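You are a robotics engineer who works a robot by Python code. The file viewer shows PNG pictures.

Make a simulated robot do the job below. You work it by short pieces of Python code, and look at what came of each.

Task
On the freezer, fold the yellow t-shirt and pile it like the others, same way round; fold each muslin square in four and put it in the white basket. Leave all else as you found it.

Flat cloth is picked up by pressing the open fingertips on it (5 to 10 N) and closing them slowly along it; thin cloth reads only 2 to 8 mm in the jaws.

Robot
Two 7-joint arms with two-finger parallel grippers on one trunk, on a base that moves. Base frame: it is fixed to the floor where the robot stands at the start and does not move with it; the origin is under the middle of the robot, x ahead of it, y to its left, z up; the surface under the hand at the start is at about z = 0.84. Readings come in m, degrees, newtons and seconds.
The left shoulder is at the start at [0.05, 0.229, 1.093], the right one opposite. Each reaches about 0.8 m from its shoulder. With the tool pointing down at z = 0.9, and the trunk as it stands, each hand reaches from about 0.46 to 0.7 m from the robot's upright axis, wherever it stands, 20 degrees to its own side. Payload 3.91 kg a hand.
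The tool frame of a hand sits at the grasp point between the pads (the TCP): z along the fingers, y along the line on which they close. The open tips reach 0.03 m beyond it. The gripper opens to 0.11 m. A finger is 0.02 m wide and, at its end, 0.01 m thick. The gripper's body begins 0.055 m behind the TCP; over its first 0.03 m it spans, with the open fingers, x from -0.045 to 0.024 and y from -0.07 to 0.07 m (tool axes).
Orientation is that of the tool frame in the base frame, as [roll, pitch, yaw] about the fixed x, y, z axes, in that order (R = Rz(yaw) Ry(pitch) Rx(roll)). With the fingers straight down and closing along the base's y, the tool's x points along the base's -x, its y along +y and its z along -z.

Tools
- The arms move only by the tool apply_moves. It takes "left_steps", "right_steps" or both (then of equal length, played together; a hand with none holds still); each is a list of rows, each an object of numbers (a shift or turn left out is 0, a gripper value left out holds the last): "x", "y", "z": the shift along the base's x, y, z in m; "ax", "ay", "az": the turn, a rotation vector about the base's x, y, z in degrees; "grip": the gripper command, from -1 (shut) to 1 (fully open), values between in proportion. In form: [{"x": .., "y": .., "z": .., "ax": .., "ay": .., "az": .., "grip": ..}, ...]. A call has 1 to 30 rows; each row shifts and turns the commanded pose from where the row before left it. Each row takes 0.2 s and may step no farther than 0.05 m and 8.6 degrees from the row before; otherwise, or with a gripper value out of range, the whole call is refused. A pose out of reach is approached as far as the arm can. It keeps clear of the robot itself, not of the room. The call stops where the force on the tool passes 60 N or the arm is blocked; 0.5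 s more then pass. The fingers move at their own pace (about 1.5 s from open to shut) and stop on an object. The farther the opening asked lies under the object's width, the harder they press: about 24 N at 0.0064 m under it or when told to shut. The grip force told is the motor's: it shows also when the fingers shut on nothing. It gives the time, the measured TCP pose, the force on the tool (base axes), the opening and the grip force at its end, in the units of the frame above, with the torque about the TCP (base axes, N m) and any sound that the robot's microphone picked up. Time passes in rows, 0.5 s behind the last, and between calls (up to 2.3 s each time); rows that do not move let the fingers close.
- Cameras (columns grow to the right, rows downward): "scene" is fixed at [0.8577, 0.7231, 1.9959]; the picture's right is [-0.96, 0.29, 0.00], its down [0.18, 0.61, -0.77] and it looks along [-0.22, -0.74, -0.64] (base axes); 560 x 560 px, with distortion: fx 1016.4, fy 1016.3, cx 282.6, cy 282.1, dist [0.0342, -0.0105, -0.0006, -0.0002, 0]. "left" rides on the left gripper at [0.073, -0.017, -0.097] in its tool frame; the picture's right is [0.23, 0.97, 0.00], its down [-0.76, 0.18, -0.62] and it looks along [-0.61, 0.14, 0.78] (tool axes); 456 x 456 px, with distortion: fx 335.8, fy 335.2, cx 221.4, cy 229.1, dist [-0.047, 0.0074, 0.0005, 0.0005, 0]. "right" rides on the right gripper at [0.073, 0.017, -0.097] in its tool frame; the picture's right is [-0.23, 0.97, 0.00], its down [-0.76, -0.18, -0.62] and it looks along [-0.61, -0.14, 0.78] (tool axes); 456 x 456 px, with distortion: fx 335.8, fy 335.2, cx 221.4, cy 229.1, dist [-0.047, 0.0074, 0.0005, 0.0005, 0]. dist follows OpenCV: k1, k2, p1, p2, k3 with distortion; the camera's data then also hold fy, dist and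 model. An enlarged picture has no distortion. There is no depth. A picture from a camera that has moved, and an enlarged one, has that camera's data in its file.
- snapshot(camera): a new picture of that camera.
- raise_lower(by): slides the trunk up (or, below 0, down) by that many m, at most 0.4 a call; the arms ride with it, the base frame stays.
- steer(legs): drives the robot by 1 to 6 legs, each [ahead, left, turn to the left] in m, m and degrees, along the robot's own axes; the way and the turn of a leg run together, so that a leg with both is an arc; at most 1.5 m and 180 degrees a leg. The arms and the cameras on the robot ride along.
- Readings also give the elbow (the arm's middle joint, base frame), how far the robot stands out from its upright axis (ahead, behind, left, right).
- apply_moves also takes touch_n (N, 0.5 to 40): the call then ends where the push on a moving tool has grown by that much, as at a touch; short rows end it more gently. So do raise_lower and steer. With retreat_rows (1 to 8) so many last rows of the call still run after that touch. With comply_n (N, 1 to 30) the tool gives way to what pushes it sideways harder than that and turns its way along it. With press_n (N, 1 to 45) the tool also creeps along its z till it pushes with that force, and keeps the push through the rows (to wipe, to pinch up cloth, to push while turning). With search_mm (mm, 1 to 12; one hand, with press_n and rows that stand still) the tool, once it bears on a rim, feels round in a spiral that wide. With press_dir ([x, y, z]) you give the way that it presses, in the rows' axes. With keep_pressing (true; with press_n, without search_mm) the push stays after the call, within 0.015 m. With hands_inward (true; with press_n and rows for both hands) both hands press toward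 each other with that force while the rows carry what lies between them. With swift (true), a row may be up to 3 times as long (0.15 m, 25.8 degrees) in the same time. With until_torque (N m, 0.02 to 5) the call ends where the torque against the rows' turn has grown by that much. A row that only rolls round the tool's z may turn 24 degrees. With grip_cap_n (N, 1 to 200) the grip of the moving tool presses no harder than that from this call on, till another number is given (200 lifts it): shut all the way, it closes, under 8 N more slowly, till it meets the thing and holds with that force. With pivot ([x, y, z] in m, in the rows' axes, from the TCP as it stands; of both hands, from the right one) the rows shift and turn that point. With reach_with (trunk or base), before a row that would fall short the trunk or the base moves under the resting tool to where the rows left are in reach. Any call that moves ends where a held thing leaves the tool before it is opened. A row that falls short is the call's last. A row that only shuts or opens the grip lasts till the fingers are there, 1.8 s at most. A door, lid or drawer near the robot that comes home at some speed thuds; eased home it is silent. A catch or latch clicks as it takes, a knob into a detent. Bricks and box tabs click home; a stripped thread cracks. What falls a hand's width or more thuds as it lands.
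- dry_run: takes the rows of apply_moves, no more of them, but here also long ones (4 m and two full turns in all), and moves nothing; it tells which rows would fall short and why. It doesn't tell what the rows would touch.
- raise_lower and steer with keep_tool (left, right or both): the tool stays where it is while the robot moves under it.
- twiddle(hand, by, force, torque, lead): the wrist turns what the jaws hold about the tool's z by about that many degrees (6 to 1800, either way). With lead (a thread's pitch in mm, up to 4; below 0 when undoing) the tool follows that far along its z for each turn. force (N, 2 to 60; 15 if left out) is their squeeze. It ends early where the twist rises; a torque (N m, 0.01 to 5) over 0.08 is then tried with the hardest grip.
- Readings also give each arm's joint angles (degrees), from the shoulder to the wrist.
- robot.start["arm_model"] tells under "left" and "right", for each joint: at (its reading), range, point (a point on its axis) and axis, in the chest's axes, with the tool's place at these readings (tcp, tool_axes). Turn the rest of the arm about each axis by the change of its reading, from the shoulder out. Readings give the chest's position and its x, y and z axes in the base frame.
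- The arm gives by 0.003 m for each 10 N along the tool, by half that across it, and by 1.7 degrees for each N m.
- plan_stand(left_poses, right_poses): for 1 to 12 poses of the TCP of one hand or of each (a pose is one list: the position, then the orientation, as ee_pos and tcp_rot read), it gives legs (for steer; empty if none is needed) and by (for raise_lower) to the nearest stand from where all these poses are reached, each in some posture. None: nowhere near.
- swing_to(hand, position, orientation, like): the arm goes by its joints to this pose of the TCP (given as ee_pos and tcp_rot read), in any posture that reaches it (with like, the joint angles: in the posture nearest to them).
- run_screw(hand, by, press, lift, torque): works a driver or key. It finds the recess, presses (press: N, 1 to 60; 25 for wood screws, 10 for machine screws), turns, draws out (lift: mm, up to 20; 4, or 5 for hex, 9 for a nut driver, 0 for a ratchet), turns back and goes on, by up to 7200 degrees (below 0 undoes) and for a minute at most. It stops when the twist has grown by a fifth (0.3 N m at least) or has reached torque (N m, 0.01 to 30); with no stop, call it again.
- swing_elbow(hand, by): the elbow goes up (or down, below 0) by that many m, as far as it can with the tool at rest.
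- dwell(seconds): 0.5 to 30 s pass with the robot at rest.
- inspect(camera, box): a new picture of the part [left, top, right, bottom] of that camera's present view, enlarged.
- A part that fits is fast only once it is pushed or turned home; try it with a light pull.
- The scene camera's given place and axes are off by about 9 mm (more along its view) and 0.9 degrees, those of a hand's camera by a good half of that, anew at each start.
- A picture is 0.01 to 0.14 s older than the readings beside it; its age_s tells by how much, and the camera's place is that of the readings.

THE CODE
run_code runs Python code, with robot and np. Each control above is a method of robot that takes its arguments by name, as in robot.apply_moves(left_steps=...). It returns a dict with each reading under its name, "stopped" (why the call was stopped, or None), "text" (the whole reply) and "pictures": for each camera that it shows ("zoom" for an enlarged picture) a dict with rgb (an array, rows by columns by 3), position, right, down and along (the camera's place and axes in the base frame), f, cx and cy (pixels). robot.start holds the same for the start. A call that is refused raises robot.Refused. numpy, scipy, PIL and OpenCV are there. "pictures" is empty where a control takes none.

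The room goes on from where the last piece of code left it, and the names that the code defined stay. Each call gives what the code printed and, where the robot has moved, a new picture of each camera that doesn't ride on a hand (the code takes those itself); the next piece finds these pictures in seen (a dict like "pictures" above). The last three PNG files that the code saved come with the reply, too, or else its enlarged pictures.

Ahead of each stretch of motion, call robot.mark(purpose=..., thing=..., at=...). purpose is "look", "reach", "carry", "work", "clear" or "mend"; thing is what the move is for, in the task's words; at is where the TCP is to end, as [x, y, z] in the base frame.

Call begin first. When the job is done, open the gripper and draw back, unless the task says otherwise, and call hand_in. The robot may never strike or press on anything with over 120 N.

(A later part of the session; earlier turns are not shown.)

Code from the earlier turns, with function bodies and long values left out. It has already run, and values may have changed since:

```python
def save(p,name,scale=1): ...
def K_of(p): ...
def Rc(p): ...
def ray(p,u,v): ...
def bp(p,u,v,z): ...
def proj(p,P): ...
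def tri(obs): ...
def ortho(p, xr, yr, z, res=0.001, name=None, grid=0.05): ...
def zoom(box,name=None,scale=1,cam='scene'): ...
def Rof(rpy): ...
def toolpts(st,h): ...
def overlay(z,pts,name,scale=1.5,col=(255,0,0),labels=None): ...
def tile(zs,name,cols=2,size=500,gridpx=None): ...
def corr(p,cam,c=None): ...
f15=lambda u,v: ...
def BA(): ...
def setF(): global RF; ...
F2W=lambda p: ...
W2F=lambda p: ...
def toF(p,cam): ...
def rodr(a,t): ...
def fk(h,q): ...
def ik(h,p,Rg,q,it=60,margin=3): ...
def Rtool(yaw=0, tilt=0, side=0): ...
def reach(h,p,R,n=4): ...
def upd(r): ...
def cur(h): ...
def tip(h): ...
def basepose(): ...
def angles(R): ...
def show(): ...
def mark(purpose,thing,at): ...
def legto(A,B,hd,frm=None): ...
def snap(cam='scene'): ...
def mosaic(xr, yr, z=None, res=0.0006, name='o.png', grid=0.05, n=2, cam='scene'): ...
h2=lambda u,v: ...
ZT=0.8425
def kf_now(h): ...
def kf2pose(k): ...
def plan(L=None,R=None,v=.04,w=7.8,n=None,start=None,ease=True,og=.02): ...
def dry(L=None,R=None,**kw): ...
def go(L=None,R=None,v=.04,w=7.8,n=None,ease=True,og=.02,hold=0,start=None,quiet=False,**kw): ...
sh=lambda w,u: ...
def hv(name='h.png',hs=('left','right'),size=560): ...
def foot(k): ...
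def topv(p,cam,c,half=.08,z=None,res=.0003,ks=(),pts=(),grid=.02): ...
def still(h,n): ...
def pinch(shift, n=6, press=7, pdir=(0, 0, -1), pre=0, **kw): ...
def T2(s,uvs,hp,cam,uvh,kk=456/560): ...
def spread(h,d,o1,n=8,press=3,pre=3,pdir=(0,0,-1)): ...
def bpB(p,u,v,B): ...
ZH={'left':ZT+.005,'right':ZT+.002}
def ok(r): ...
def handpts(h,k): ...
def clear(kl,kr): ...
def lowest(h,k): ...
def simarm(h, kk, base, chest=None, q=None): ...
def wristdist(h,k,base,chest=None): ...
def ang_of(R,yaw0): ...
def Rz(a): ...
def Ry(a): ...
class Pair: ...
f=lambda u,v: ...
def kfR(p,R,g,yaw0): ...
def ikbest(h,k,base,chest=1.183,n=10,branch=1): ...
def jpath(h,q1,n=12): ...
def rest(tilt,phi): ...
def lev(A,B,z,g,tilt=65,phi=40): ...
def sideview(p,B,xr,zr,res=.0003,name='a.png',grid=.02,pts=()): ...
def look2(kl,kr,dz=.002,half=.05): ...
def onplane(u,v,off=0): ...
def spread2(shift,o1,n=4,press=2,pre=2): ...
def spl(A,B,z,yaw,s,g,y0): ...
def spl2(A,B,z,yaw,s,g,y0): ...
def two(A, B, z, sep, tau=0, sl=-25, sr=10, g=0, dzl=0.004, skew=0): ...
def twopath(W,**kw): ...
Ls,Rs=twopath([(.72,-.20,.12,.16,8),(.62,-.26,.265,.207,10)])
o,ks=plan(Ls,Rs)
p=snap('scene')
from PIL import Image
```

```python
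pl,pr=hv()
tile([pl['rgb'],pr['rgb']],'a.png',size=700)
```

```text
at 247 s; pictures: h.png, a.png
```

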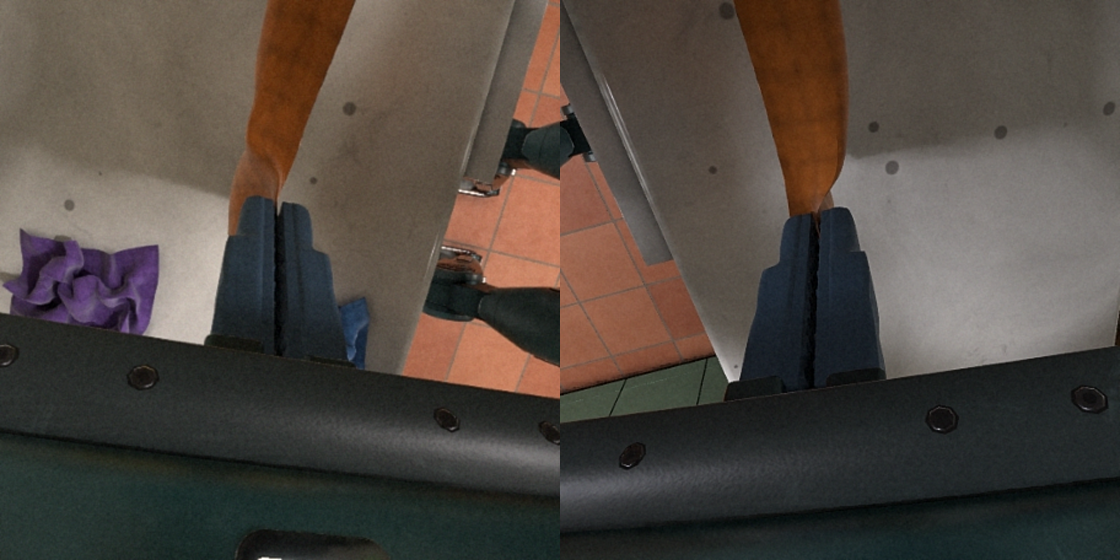

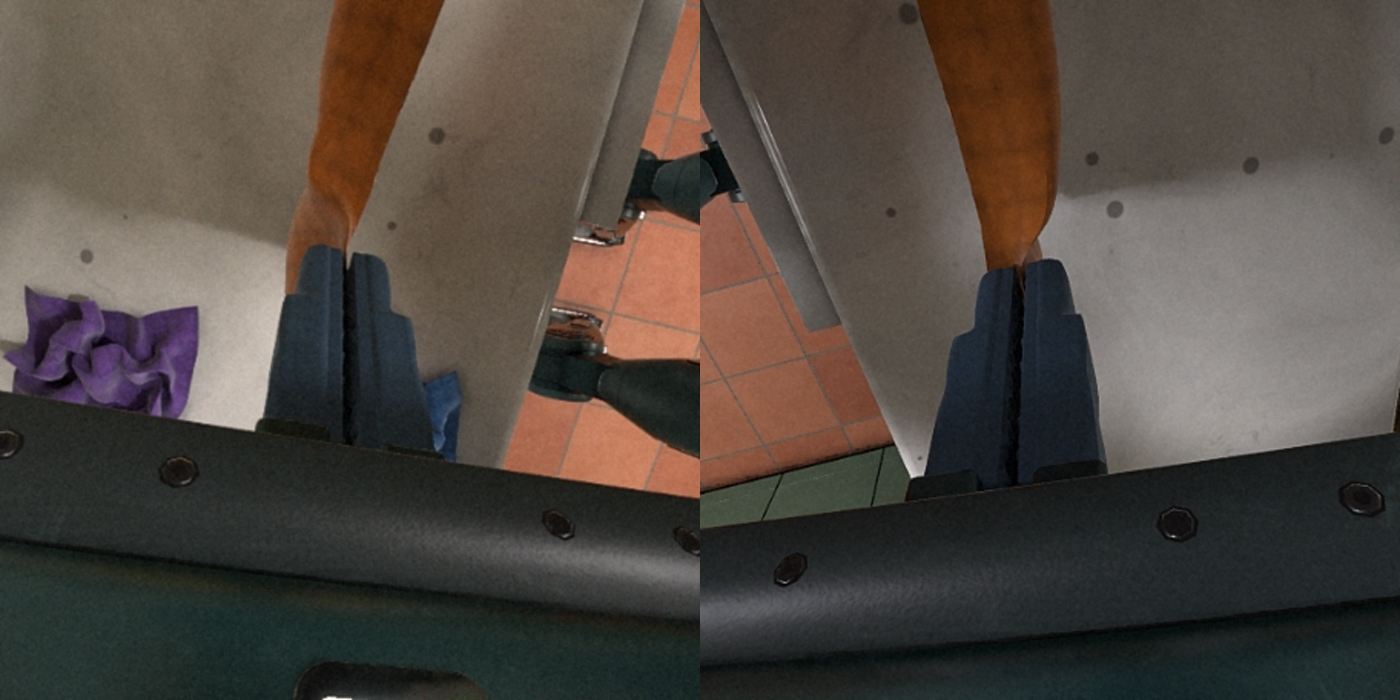

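```python
q=toF(snap('scene'),'scene')
for B in (-.13,-.145,-.16,-.18):
    print(B,bpB(q,256,357.5,B)-[0,0,ZT])
# shadow view
q,im=mosaic((.46,.98),(-.5,.13),res=.0007)
```

```text
-0.13 [ 0.64216234 -0.13        0.05327635]
-0.145 [ 0.64357937 -0.145       0.0384639 ]
-0.16 [ 0.64499641 -0.16        0.02365144]
-0.18 [ 0.6468858 -0.18       0.0039015]
at 247 s; pictures: o.png
```

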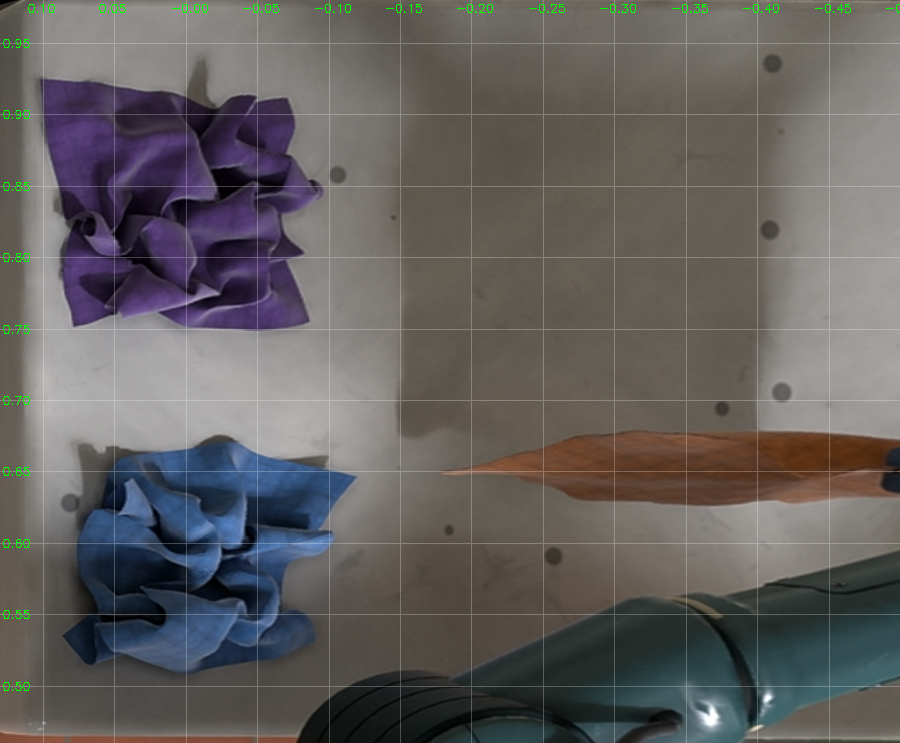

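```python
W1=[(.53,-.265,.252,.206,5),(.45,-.27,.243,.206,2),(.43,-.27,.225,.206,0),(.435,-.27,.205,.206,2)]
L1,R1=twopath(W1,skew=.006)
W2=[(.52,-.27,.175,.206,7),(.60,-.27,.135,.206,11),(.675,-.27,.10,.206,14)]
L2,R2=twopath(W2,skew=.016)
r=dry(L1+L2,R1+R2); print(ok(r)); print(r['text'][:600] if isinstance(r,dict) else r)
```

```text
N 13 right hand would fall short: row 6 (row 6: joint 4 at its end (1 is at the shoulder); short by 0.012 m and 1.0 degrees; another posture of the arm reaches the last pose; with reach_with the robot looks for a place from which the rows are in reach)
False
right hand would fall short: row 6 (row 6: joint 4 at its end (1 is at the shoulder); short by 0.012 m and 1.0 degrees; another posture of the arm reaches the last pose; with reach_with the robot looks for a place from which the rows are in reach)
at 247 s; pictures: scene
```

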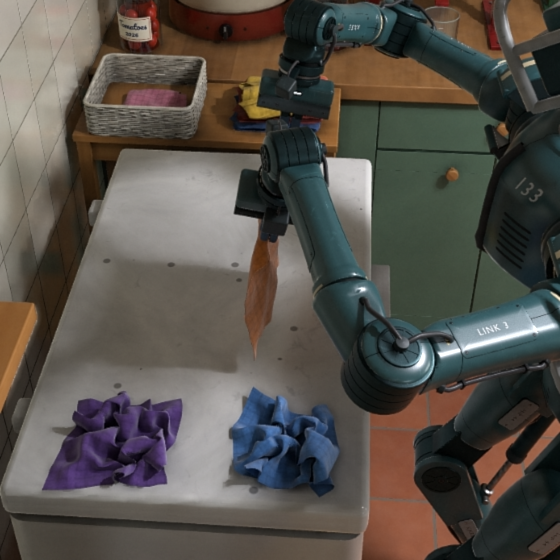

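```python
for A,tau in((.44,-6),(.435,-10),(.445,-3)):
    W1=[(.53,-.265,.252,.206,2),(A+.02,-.27,.243,.206,tau+2),(A,-.27,.225,.206,tau),(A+.005,-.27,.205,.206,tau)]
    L1,R1=twopath(W1,skew=.006)
    W2=[(.52,-.27,.175,.206,3),(.60,-.27,.135,.206,10),(.675,-.27,.10,.206,14)]
    L2,R2=twopath(W2,skew=.016)
    r=dry(L1+L2,R1+R2); print(A,tau,ok(r))
```

```text
N 13 every row is in reach
0.44 -6 True
N 13 every row is in reach
0.435 -10 True
N 13 every row is in reach
0.445 -3 True
at 247 s; pictures: scene
```

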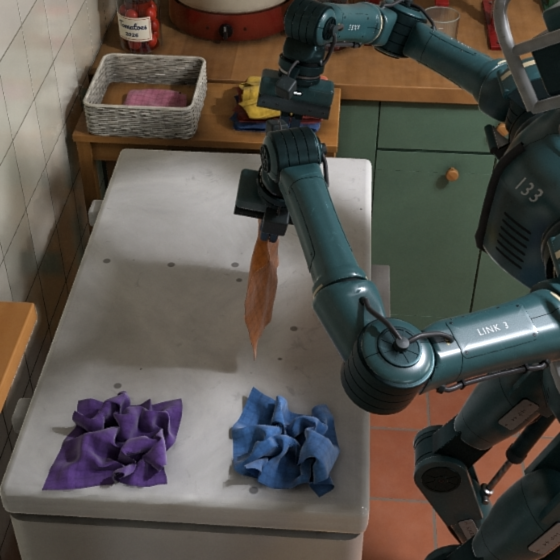

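```python
A,tau=.438,-7
W1=[(.53,-.265,.252,.206,2),(A+.02,-.27,.245,.206,tau+2),(A,-.27,.227,.206,tau),(A+.003,-.27,.205,.206,tau)]
L1,R1=twopath(W1,skew=.006)
assert ok(dry(L1,R1))
mark('work','orange muslin square: lay it out flat',L1[-1][:3])
r=go(L1,R1,v=.03,hold=1)
z=zoom([250,190,470,410],'z.png')
pl,pr=hv()
```

```text
N 7 every row is in reach
t 249.7 stopped None base [ 0.16  -0.188  2.7  ] chest 1.1844 out [0.37, 0.3, 0.46, 0.57]
  left tip [ 0.4453 -0.1664  1.059 ] ang [ 92.9  -6.2 -25. ] F [ 0.  -0.9 -0.3] w 0.0016 gf 24.4 q [89.4, 35.8, -73.5, 128.8, -74.5, 77.7, 3.1] el [0.46 0.22 1.19]
  right tip [ 0.4383 -0.3728  1.0518] ang [-91.6  -6.9  10.1] F [-0.   0.9  0. ] w 0.002 gf 24.4 q [87.8, 66.4, -67.1, 138.0, -65.6, 96.3, -11.4] el [ 0.38 -0.69  1.19]
at 250 s; pictures: scene, z.png, h.png
```

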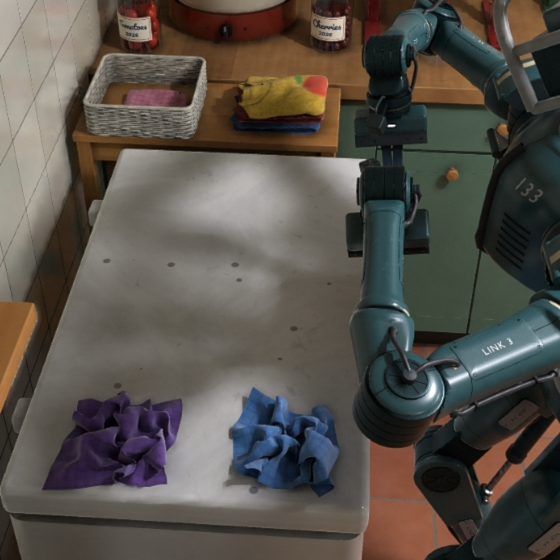

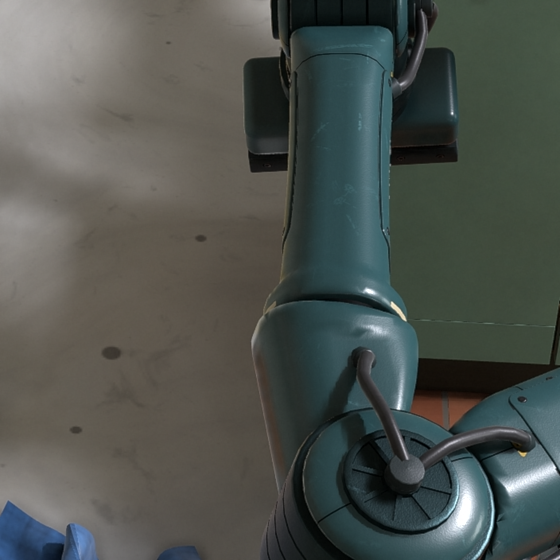

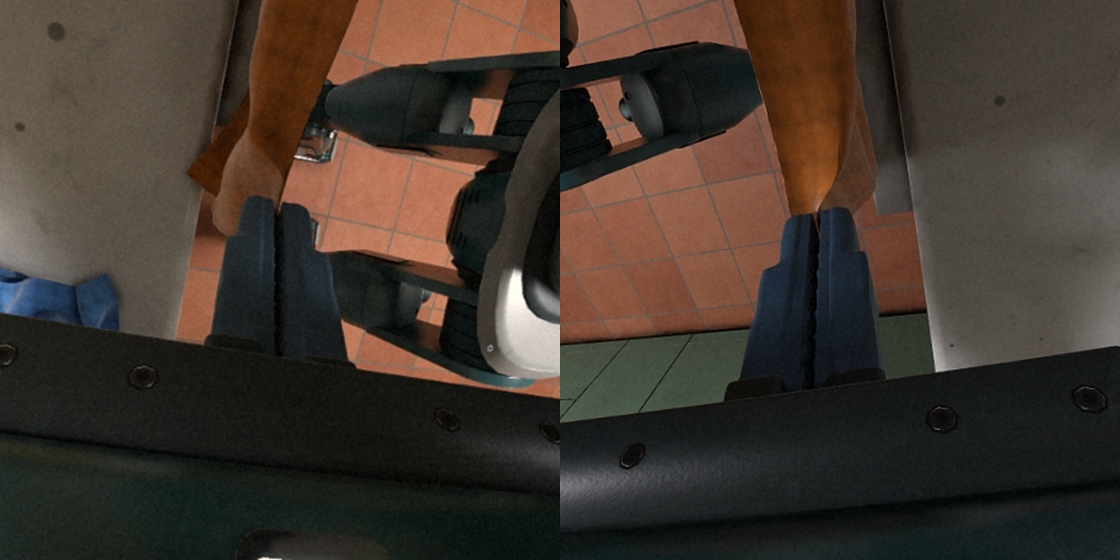

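```python
z1=zoom([110,60,270,220],cam='left'); z2=zoom([190,40,350,200],cam='right')
tile([z1,z2],'a.png',size=700)
q=toF(pl,'left')
for zz in(0.01,0,-.01,-.02): print(zz,bp(q,188*456/560,174*456/560,ZH['left']+zz))
print(q['position'])
```

```text
0.01 [ 0.47192558 -0.17474728  0.8575    ]
0 [ 0.47167043 -0.17461218  0.8475    ]
-0.01 [ 0.47141527 -0.17447707  0.8375    ]
-0.02 [ 0.47116012 -0.17434197  0.8275    ]
[ 0.48081906 -0.1794563   1.20605099]
at 250 s; pictures: a.png
```

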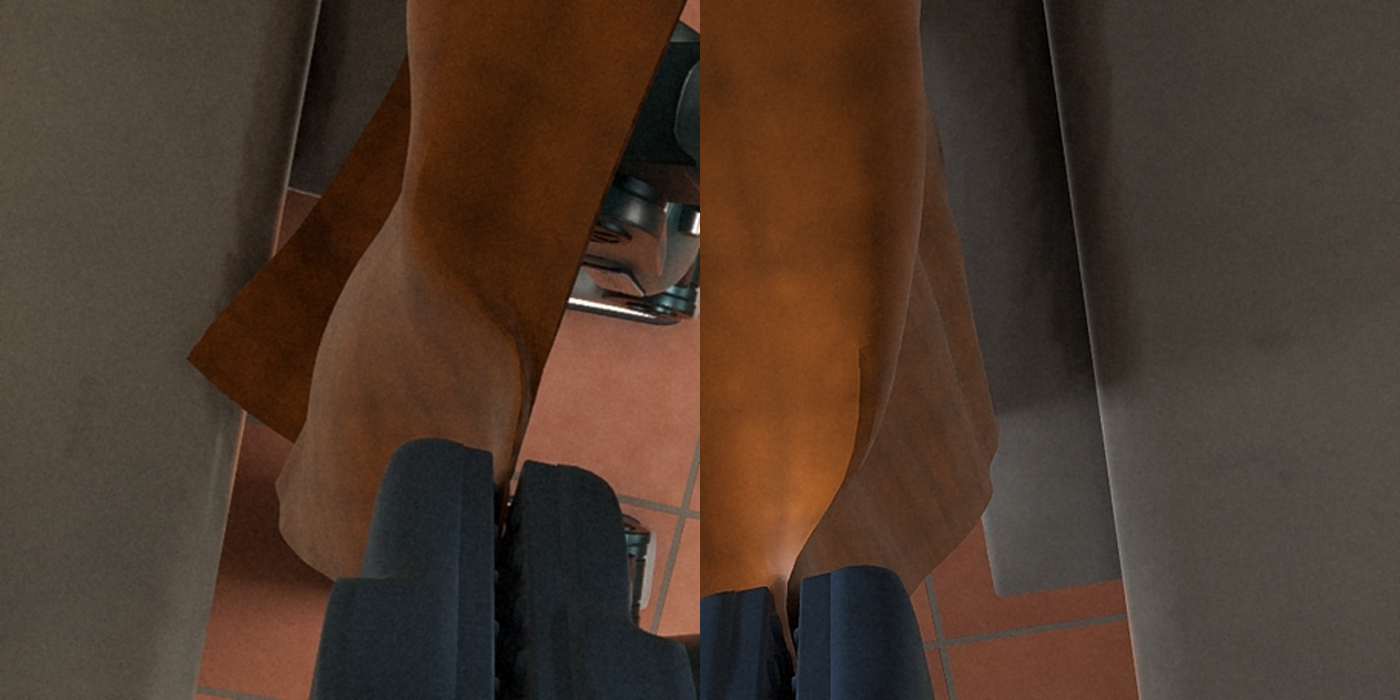

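```python
L1,R1=twopath([(.415,-.27,.197,.206,-13)],skew=.0)
r=dry(L1,R1); assert ok(r)
mark('work','orange muslin square: lay it out flat',L1[-1][:3])
r=go(L1,R1,v=.02,hold=1)
pl,pr=hv()
```

```text
N 1 every row is in reach
t 250.9 stopped None base [ 0.16  -0.188  2.7  ] chest 1.1853 out [0.37, 0.3, 0.46, 0.57]
  left tip [ 0.4143 -0.1669  1.0502] ang [ 95.6 -12.2 -25.5] F [ 0.3 -0.5 -0.2] w 0.0016 gf 23.5 q [87.9, 36.1, -74.8, 130.9, -70.8, 75.9, 5.4] el [0.46 0.22 1.18]
  right tip [ 0.4148 -0.373   1.0435] ang [-92.2 -12.9  10.2] F [ 0.2 -0.   0. ] w 0.002 gf 24.2 q [85.9, 67.0, -68.2, 139.0, -62.2, 96.1, -10.7] el [ 0.37 -0.69  1.18]
at 251 s; pictures: scene, h.png
```

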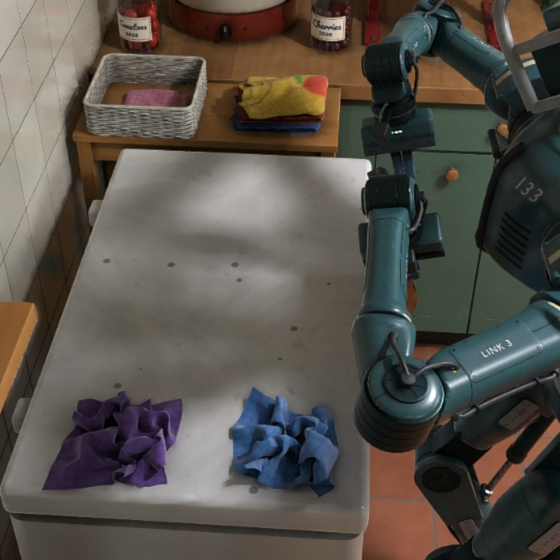

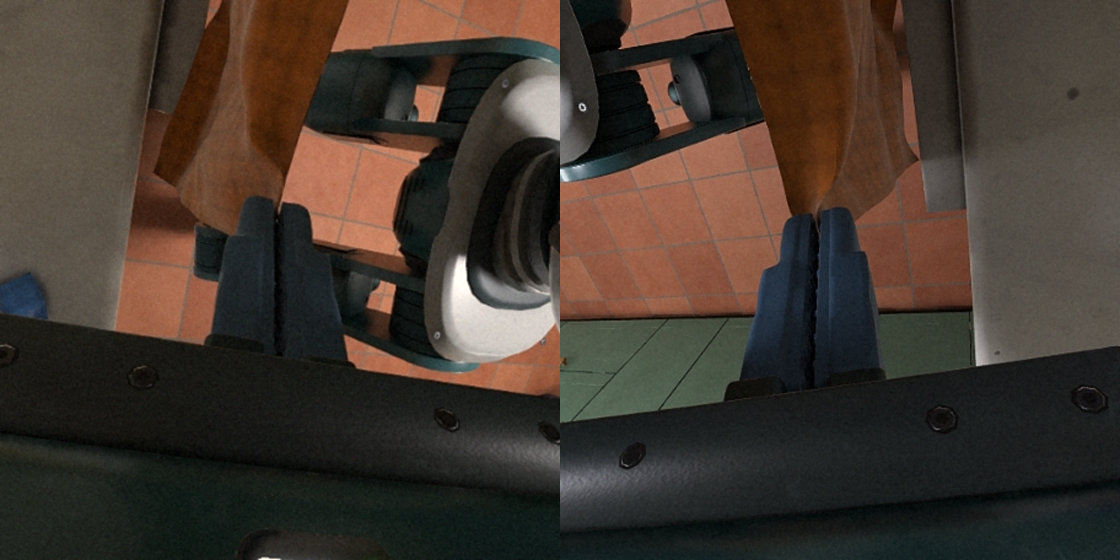

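```python
W2=[(.46,-.27,.185,.207,-4),(.52,-.27,.168,.207,3),(.60,-.27,.135,.207,10),(.675,-.27,.10,.207,14)]
L2,R2=twopath(W2,skew=.014)
assert ok(dry(L2,R2))
mark('work','orange muslin square: lay it out flat',L2[-1][:3])
r=go(L2,R2,v=.025,hold=1)
pl,pr=hv()
q,im=mosaic((.44,.84),(-.5,-.05),res=.0005)
```

```text
N 8 every row is in reach
t 255.1 stopped None base [ 0.16  -0.188  2.7  ] chest 1.185 out [0.56, 0.3, 0.42, 0.53]
  left tip [ 0.6822 -0.1663  0.9528] ang [ 83.7  12.8 -26.1] F [-0.1 -0.9 -0.3] w 0.0016 gf 23.8 q [79.7, 28.2, -83.3, 93.1, -98.3, 63.5, -31.9] el [0.47 0.18 1.14]
  right tip [ 0.6682 -0.3736  0.9459] ang [-87.6  13.9  10.2] F [ 0.1  1.1 -0.1] w 0.002 gf 24.4 q [75.4, 53.5, -76.9, 107.2, -103.6, 77.6, -35.8] el [ 0.43 -0.65  1.14]
at 255 s; pictures: scene, h.png, o.png
```

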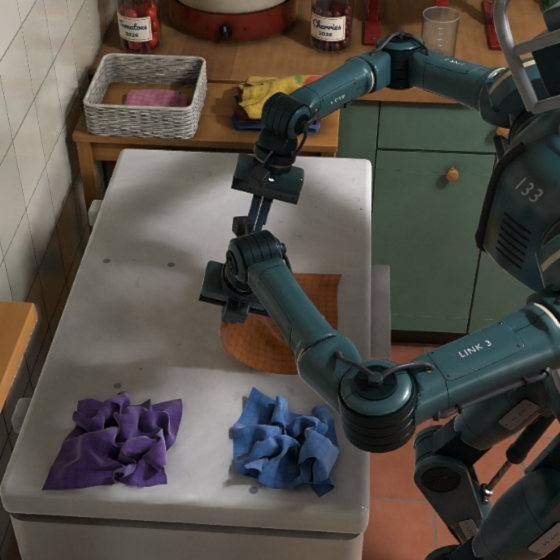

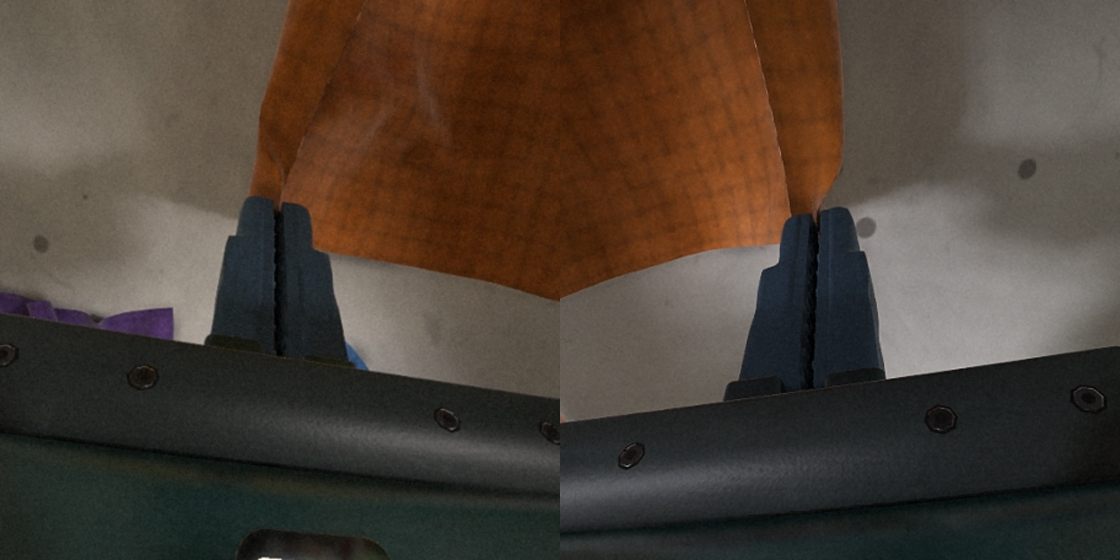

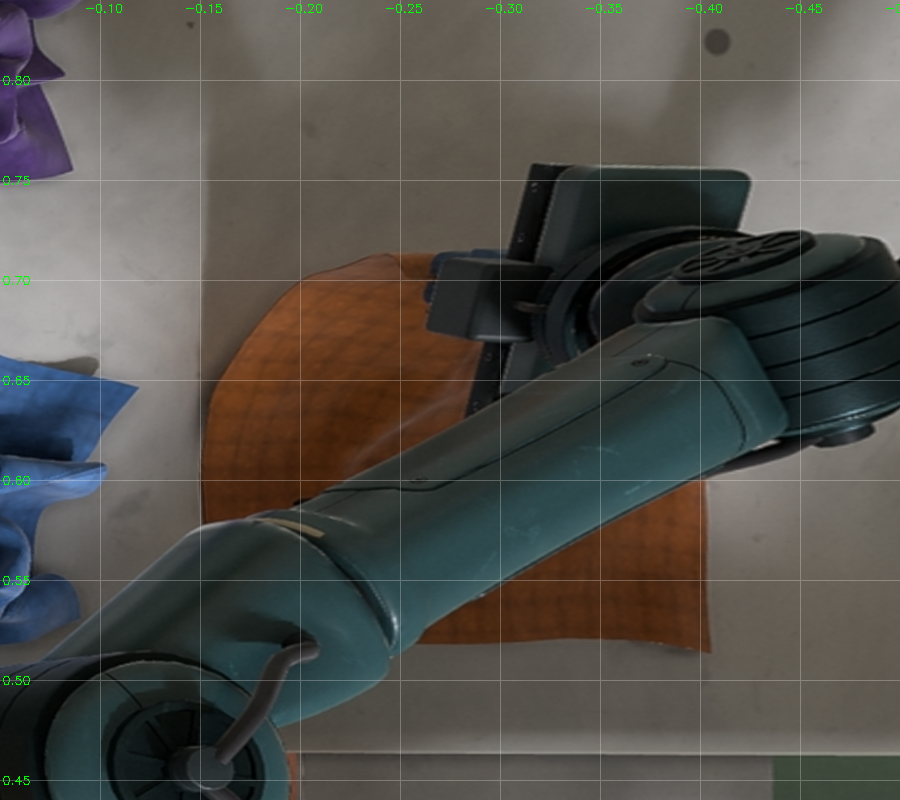

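```python
W3=[(.635,-.272,.087,.207,14),(.59,-.274,.066,.207,14),(.56,-.275,.042,.207,13)]
L3,R3=twopath(W3,skew=.008)
assert ok(dry(L3,R3))
mark('work','orange muslin square: first fold',L3[-1][:3])
r=go(L3,R3,v=.02,hold=1)
kl,kr=two(.53,-.276,.006,.207,10,skew=.003)
pl,pr=look2(kl,kr,half=.07)
```

```text
N 5 every row is in reach
t 257.5 stopped None base [ 0.16  -0.188  2.7  ] chest 1.1855 out [0.45, 0.3, 0.45, 0.56]
  left tip [ 0.5638 -0.1716  0.8956] ang [ 84.7  12.1 -25.5] F [ 0.4 -0.3 -0.2] w 0.0016 gf 24.2 q [73.2, 34.9, -90.3, 117.3, -115.8, 60.8, -9.8] el [0.45 0.21 1.11]
  right tip [ 0.556  -0.3783  0.8889] ang [-87.6  12.9  10.4] F [0.3 0.6 0.1] w 0.002 gf 23.6 q [65.0, 65.2, -80.8, 129.3, -114.7, 71.7, -23.1] el [ 0.37 -0.68  1.13]
at 257 s; pictures: scene, h.png, a.png
```

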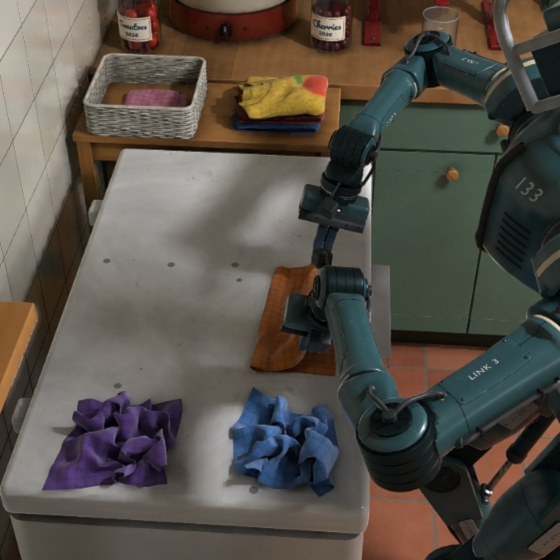

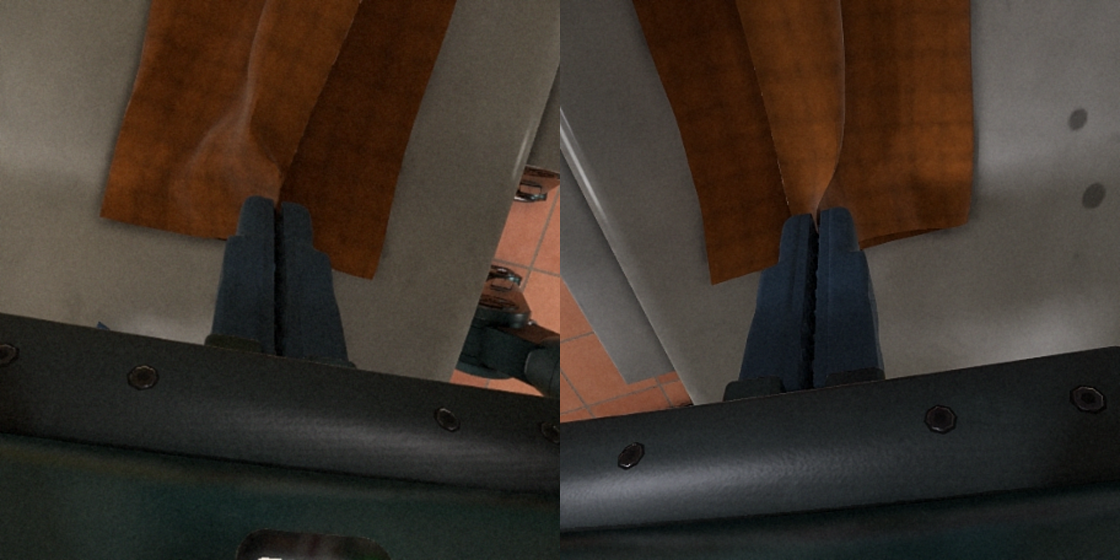

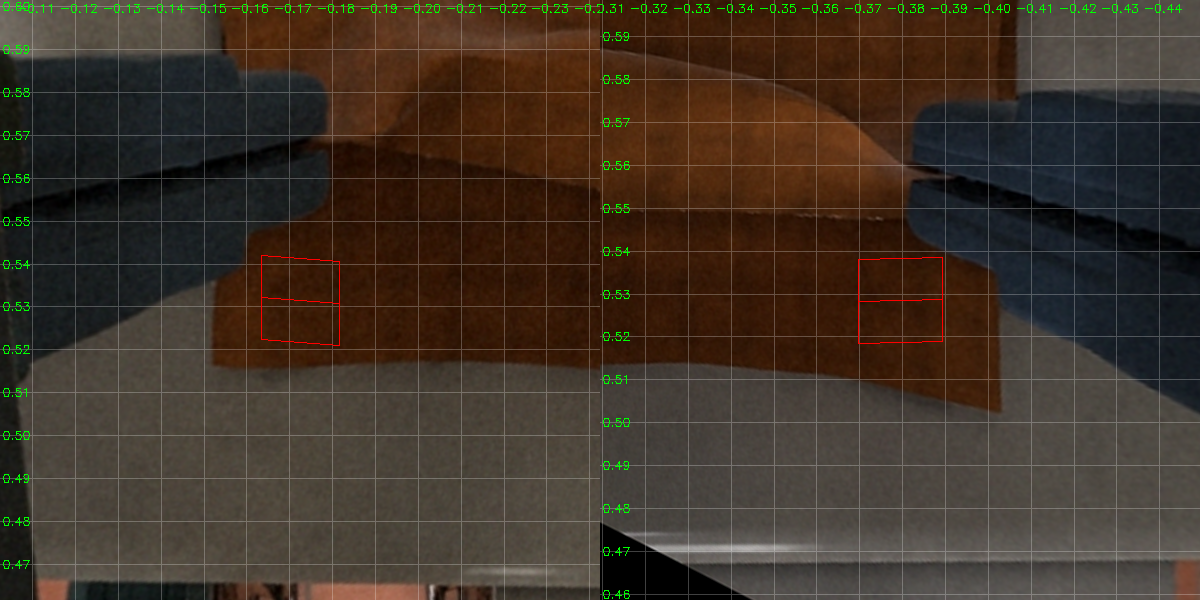

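```python
L4,R4=twopath([(.538,-.2755,.024,.207,12),(.522,-.2755,.007,.207,10)],skew=.001)
assert ok(dry(L4,R4))
mark('work','orange muslin square: first fold',L4[-1][:3])
r=go(L4,R4,v=.012,hold=1)
pl,pr=look2(L4[-1],R4[-1],half=.09)
```

```text
N 2 every row is in reach
t 259.1 stopped None base [ 0.16  -0.188  2.7  ] chest 1.1856 out [0.41, 0.3, 0.45, 0.56]
  left tip [ 0.5221 -0.1722  0.8599] ang [ 85.8   8.9 -25.2] F [ 0.2 -0.2 -0.3] w 0.0016 gf 24.2 q [68.2, 35.5, -93.1, 120.6, -120.5, 60.0, -6.2] el [0.44 0.22 1.09]
  right tip [ 0.521  -0.3786  0.8538] ang [-88.1   9.9  10.2] F [0.3 0.3 0.5] w 0.002 gf 24.0 q [59.8, 66.3, -83.6, 131.6, -119.2, 69.1, -20.7] el [ 0.36 -0.69  1.12]
at 259 s; pictures: scene, h.png, a.png
```

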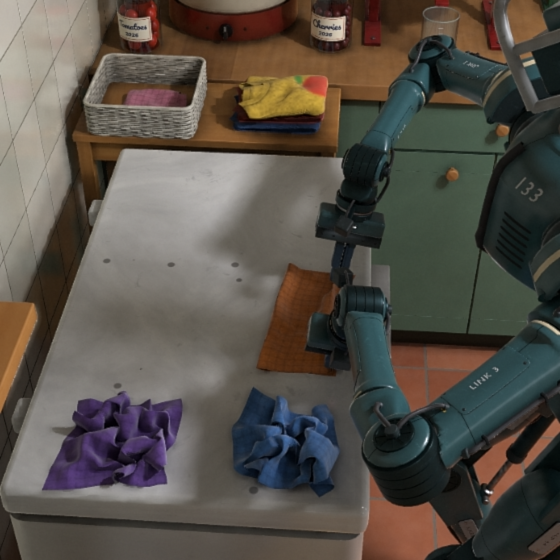

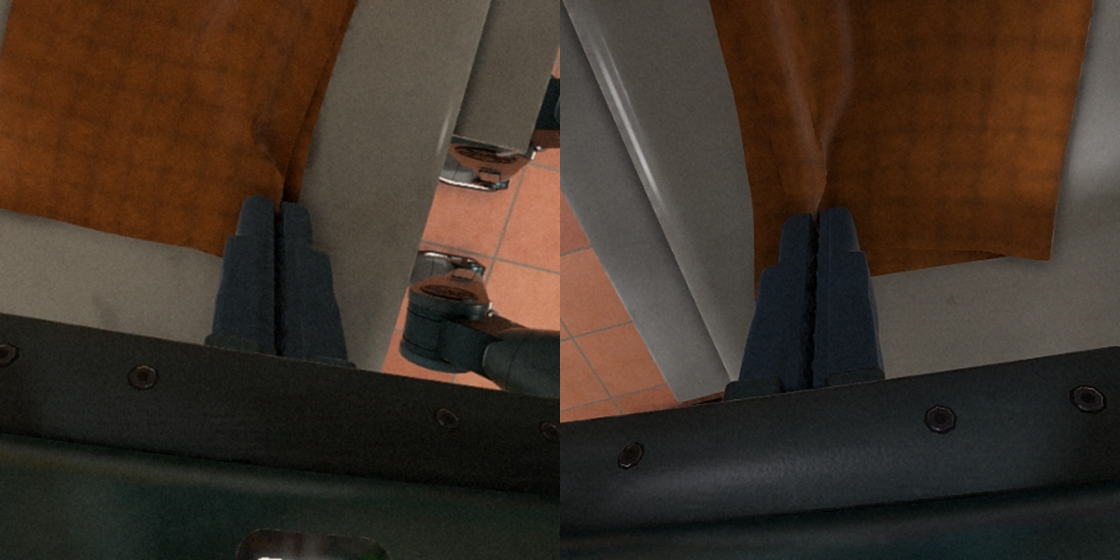

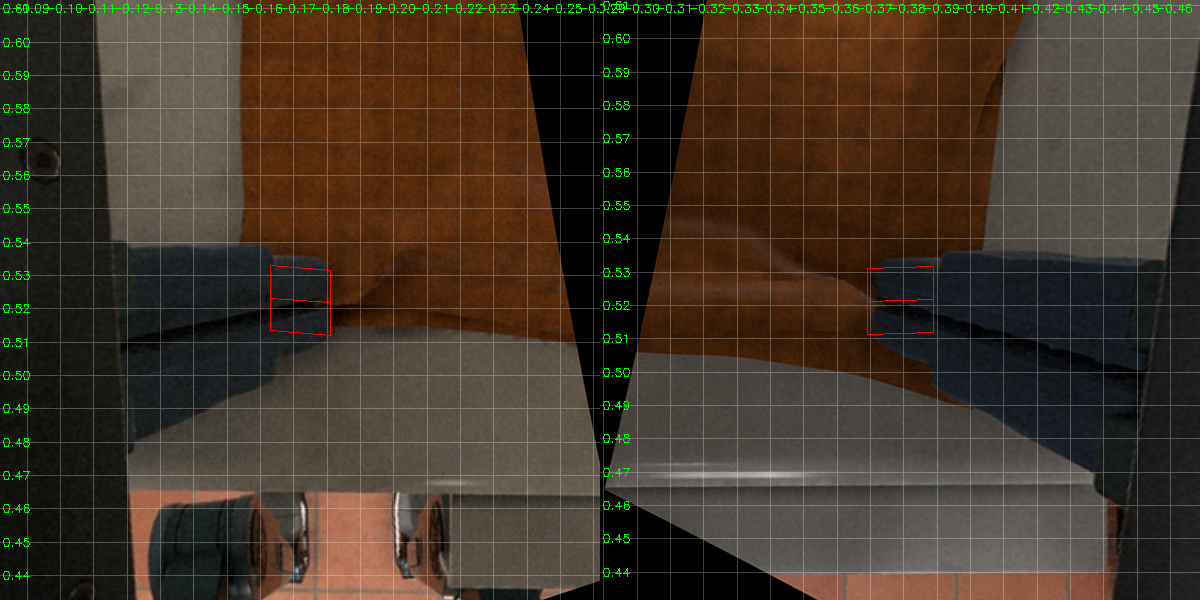

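```python
Lo,Ro=twopath([(.508,-.2755,.008,.207,5)],skew=.001,g=.028)
mark('clear','orange muslin square',Lo[-1][:3])
r=go(Lo,Ro,v=.01,og=.008,hold=1,grip_cap_n=200)
La,Ra=twopath([(.508,-.2755,.045,.215,5)],skew=.001,g=.03)
Lb=[La[0],np.array([.50,-.06,ZT+.12,90,2,-20,.03]),np.array([.48,.03,ZT+.15,90,0,-15,.03])]
Rb=[Ra[0],np.array([.53,-.35,ZT+.085,-130,2,4,.036]),np.array([.56,-.295,ZT+.10,-180,0,0,.036])]
r=dry(Lb,Rb)
print(ok(r))
pl,pr=hv()
```

```text
t 260.5 stopped None base [ 0.16  -0.188  2.7  ] chest 1.185 out [0.4, 0.3, 0.45, 0.56]
  left tip [ 0.509  -0.1721  0.8617] ang [ 87.7   4.7 -25.3] F [ 0.4  0.9 -0.1] w 0.0283 gf 0.1 q [68.4, 35.7, -92.4, 120.5, -115.0, 60.6, -7.2] el [0.44 0.22 1.09]
  right tip [ 0.5082 -0.3789  0.8545] ang [-89.3   4.8   9.8] F [ 0.2 -0.2  0. ] w 0.0281 gf 0.0 q [63.0, 65.7, -85.8, 130.6, -112.8, 71.0, -21.4] el [ 0.36 -0.68  1.12]
N 17 every row is in reach
True
at 261 s; pictures: scene, h.png
```

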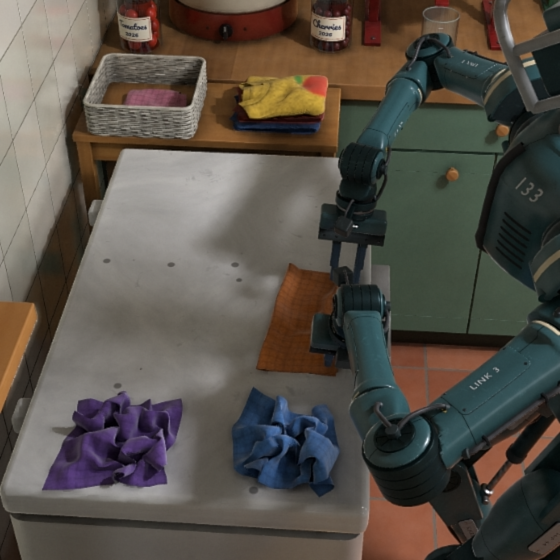

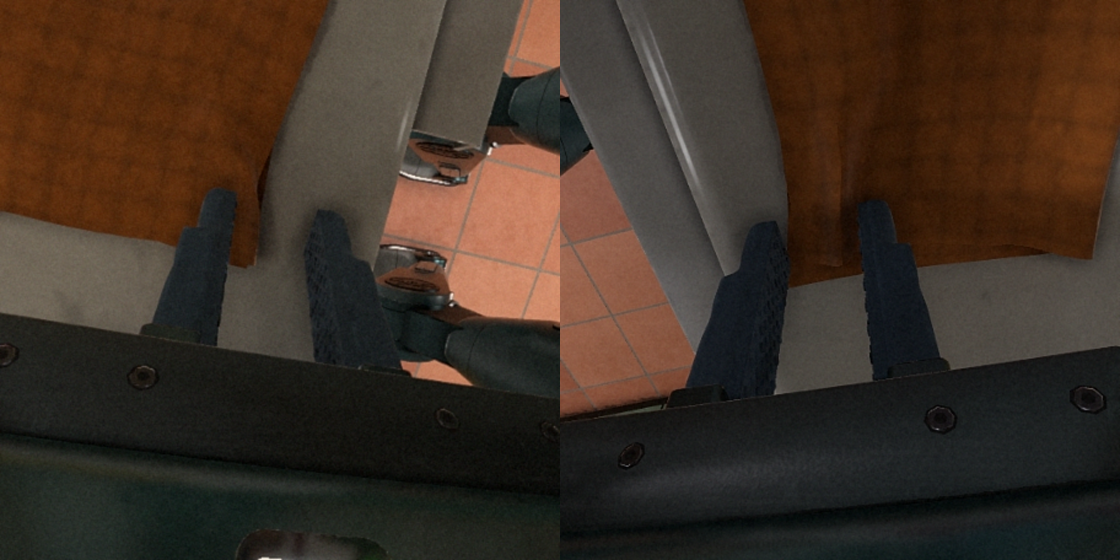

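```python
Lb=[La[0],np.array([.48,-.07,ZT+.12,90,0,-20,.03]),np.array([.44,.03,ZT+.15,90,-4,-15,.03])]
Rb=[Ra[0],np.array([.535,-.345,ZT+.075,-130,2,4,.036]),np.array([.575,-.285,ZT+.075,-180,0,0,.036])]
assert ok(dry(Lb,Rb))
mark('reach','orange muslin square: middle of the strip',Rb[-1][:3])
r=go(Lb,Rb,hold=1)
pr=snap('right')
im=topv(pr,'right',(.575,-.278),half=.15,z=ZH['right']+.004,res=.0004,grid=.02); Image.fromarray(im).save('a.png')
q,im=mosaic((.44,.74),(-.46,-.10),res=.0004,z=ZT+.004,grid=.02)
```

```text
N 17 every row is in reach
t 264.4 stopped None base [ 0.16  -0.188  2.7  ] chest 1.1847 out [0.51, 0.3, 0.58, 0.46]
  left tip [0.4399 0.0305 0.9924] ang [ 90.1  -4.3 -15. ] F [ 0.2  0.5 -0.2] w 0.0311 gf 0.0 q [83.5, 73.9, -78.3, 137.2, -76.1, 84.1, -29.9] el [0.29 0.34 1.18]
  right tip [ 0.5753 -0.2855  0.9178] ang [ 1.798e+02  1.000e-01 -0.000e+00] F [ 0.  -0.6  0.1] w 0.0346 gf 0.1 q [72.6, 35.7, -78.3, 110.9, -102.8, 96.2, 75.9] el [ 0.48 -0.57  1.11]
at 264 s; pictures: scene, a.png, o.png
```

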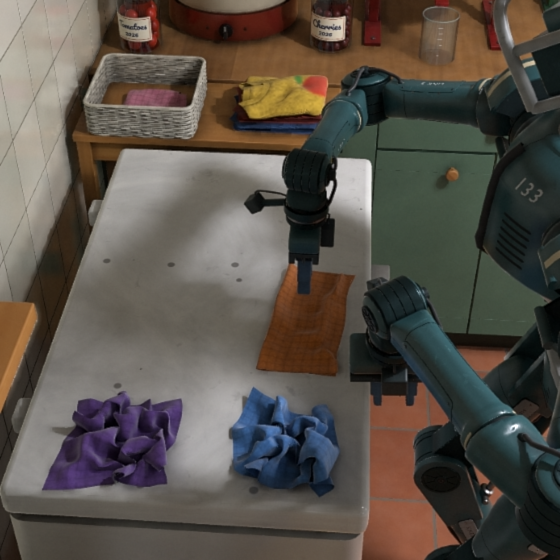

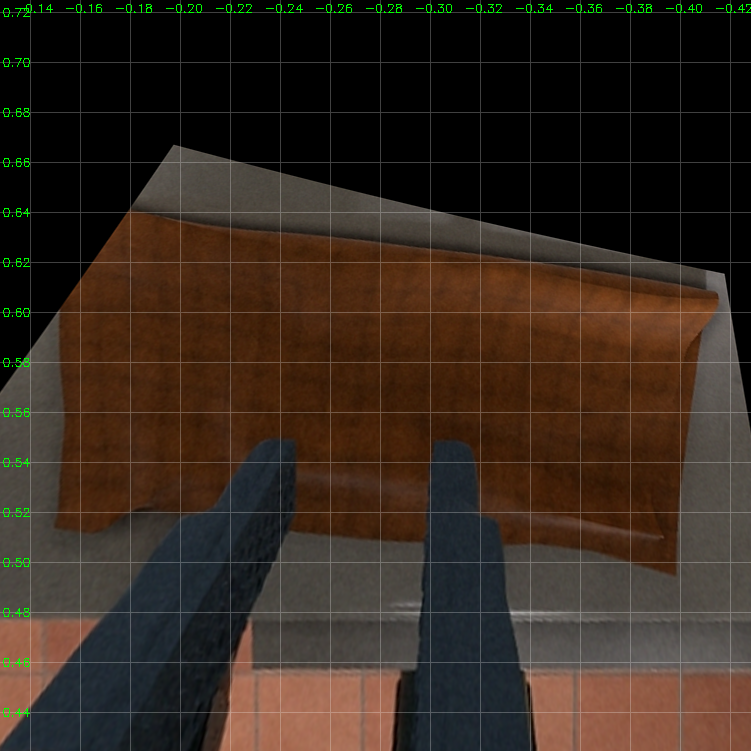

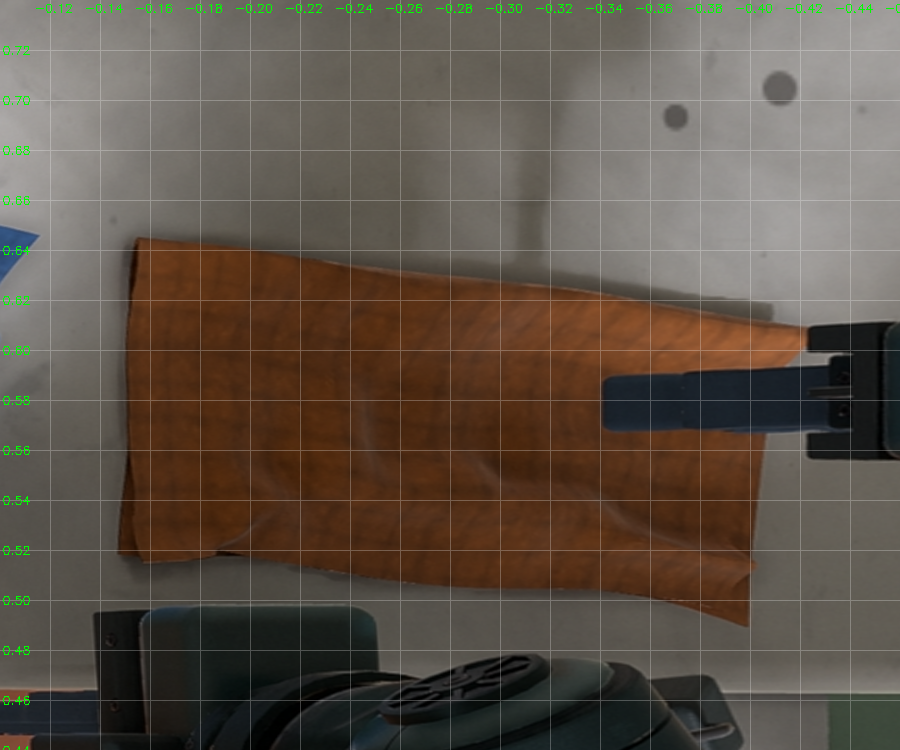

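```python
k=np.array([.580,-.2795,.8515,-186,0,0,.036])
assert ok(dry(None,[k]))
mark('reach','orange muslin square: middle of the strip',k[:3])
r=go(None,[k],v=.025,quiet=True)
mark('work','orange muslin square: second fold',k[:3]+[0,0,.15])
r=pinch({'right':(0,0)},n=5,pre=3,press=8)
pr=snap('right'); tile([pr],'a.png',cols=1,size=700)
```

```text
N 2 every row is in reach
t 273.0 stopped None base [ 0.16  -0.188  2.7  ] chest 1.1847 out [0.51, 0.3, 0.58, 0.44]
  left tip [0.4395 0.0305 0.9926] ang [ 90.1  -4.3 -15. ] F [0.3 0.2 0. ] w 0.0311 gf 0.1 q [83.5, 73.8, -78.3, 137.2, -76.1, 84.1, -29.9] el [0.29 0.34 1.18]
  right tip [ 0.5797 -0.2781  0.8468] ang [174.1   0.3   0.5] F [0.9 1.3 8.1] w 0.0065 gf 2.6 q [65.6, 33.9, -82.3, 105.8, -111.1, 88.9, 79.2] el [ 0.47 -0.56  1.08]
at 273 s; pictures: scene, a.png
```

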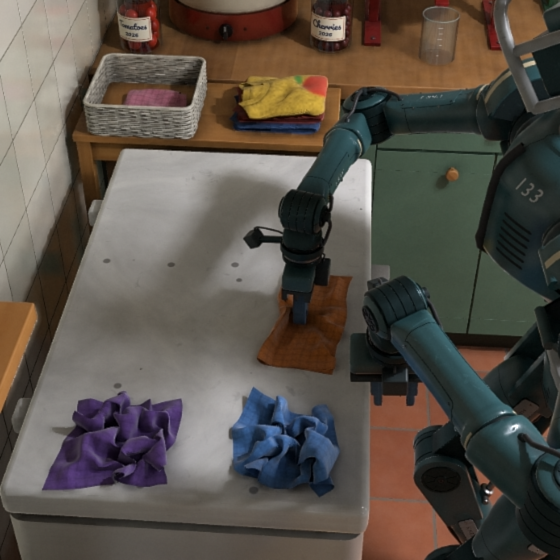

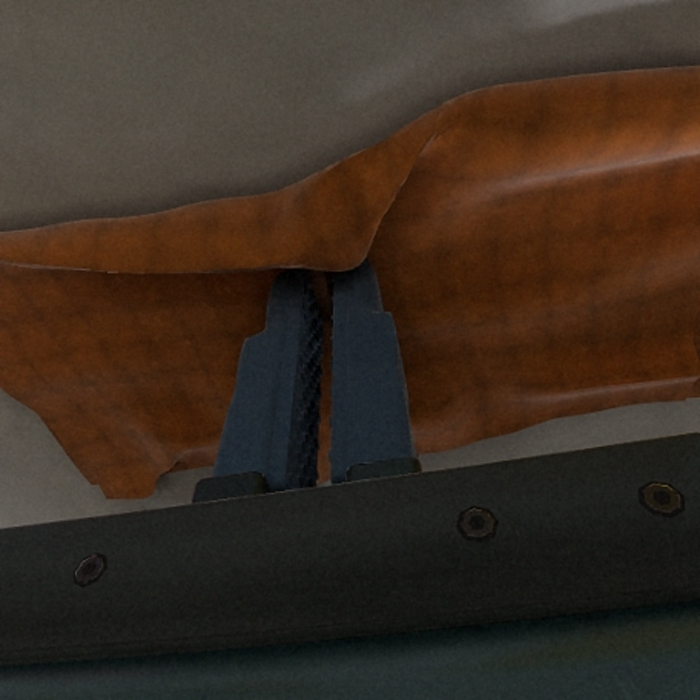

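```python
z=zoom([240,260,370,390],'z.png')
q,im=mosaic((.44,.74),(-.46,-.10),res=.0004,z=ZT+.004,grid=.02)
```

```text
at 273 s; pictures: z.png, o.png
```

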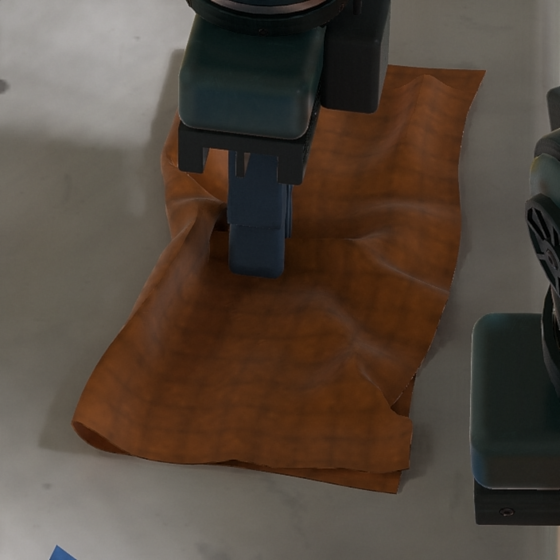

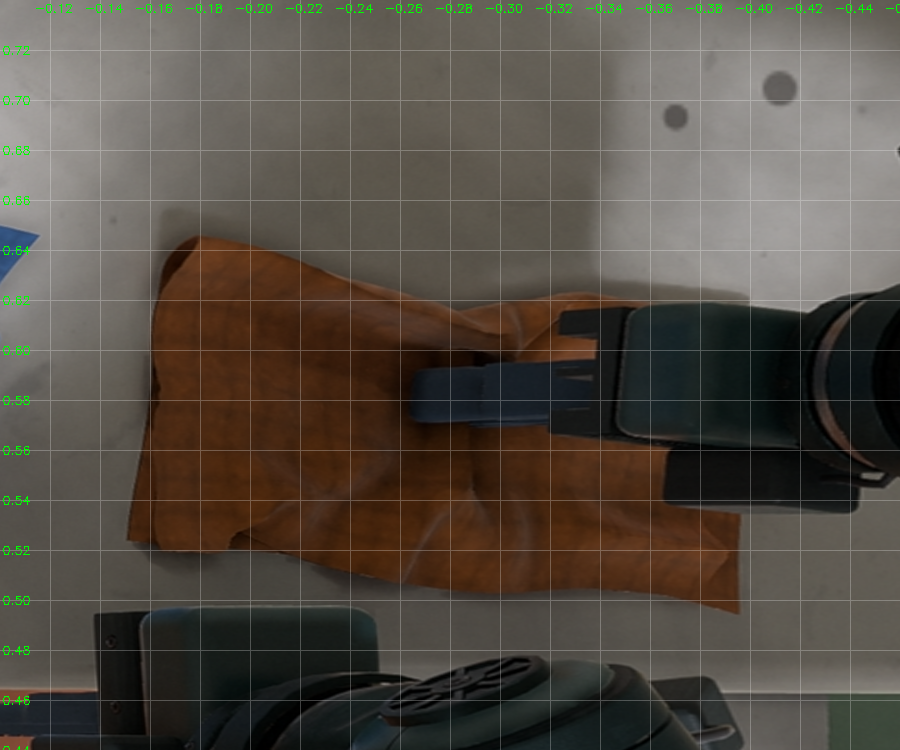

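```python
k=np.array([.585,-.2795,ZT+.06,-186,0,0,0]); k2=np.array([.60,-.29,ZT+.15,-183,0,0,0])
assert ok(dry(None,[k,k2]))
mark('work','orange muslin square: second fold',k2[:3])
r=go(None,[k,k2],v=.02,hold=1,grip_cap_n=20)
pr=snap('right'); z=zoom([220,220,360,360]); tile([pr,z],'a.png',size=700)
```

```text
N 5 every row is in reach
t 275.1 stopped None base [ 0.16  -0.188  2.7  ] chest 1.1832 out [0.53, 0.3, 0.58, 0.45]
  left tip [0.4399 0.0303 0.9927] ang [ 90.1  -4.3 -15. ] F [0.  0.2 0.1] w 0.0311 gf 0.1 q [83.7, 73.8, -78.1, 137.2, -75.8, 84.3, -29.8] el [0.29 0.34 1.18]
  right tip [ 0.5992 -0.2913  0.9892] ang [177.   -0.2  -0.6] F [-0.1 -0.4 -0.3] w 0.002 gf 24.1 q [83.0, 34.7, -76.6, 105.8, -93.0, 101.2, 75.9] el [ 0.49 -0.56  1.16]
at 275 s; pictures: scene, a.png
```

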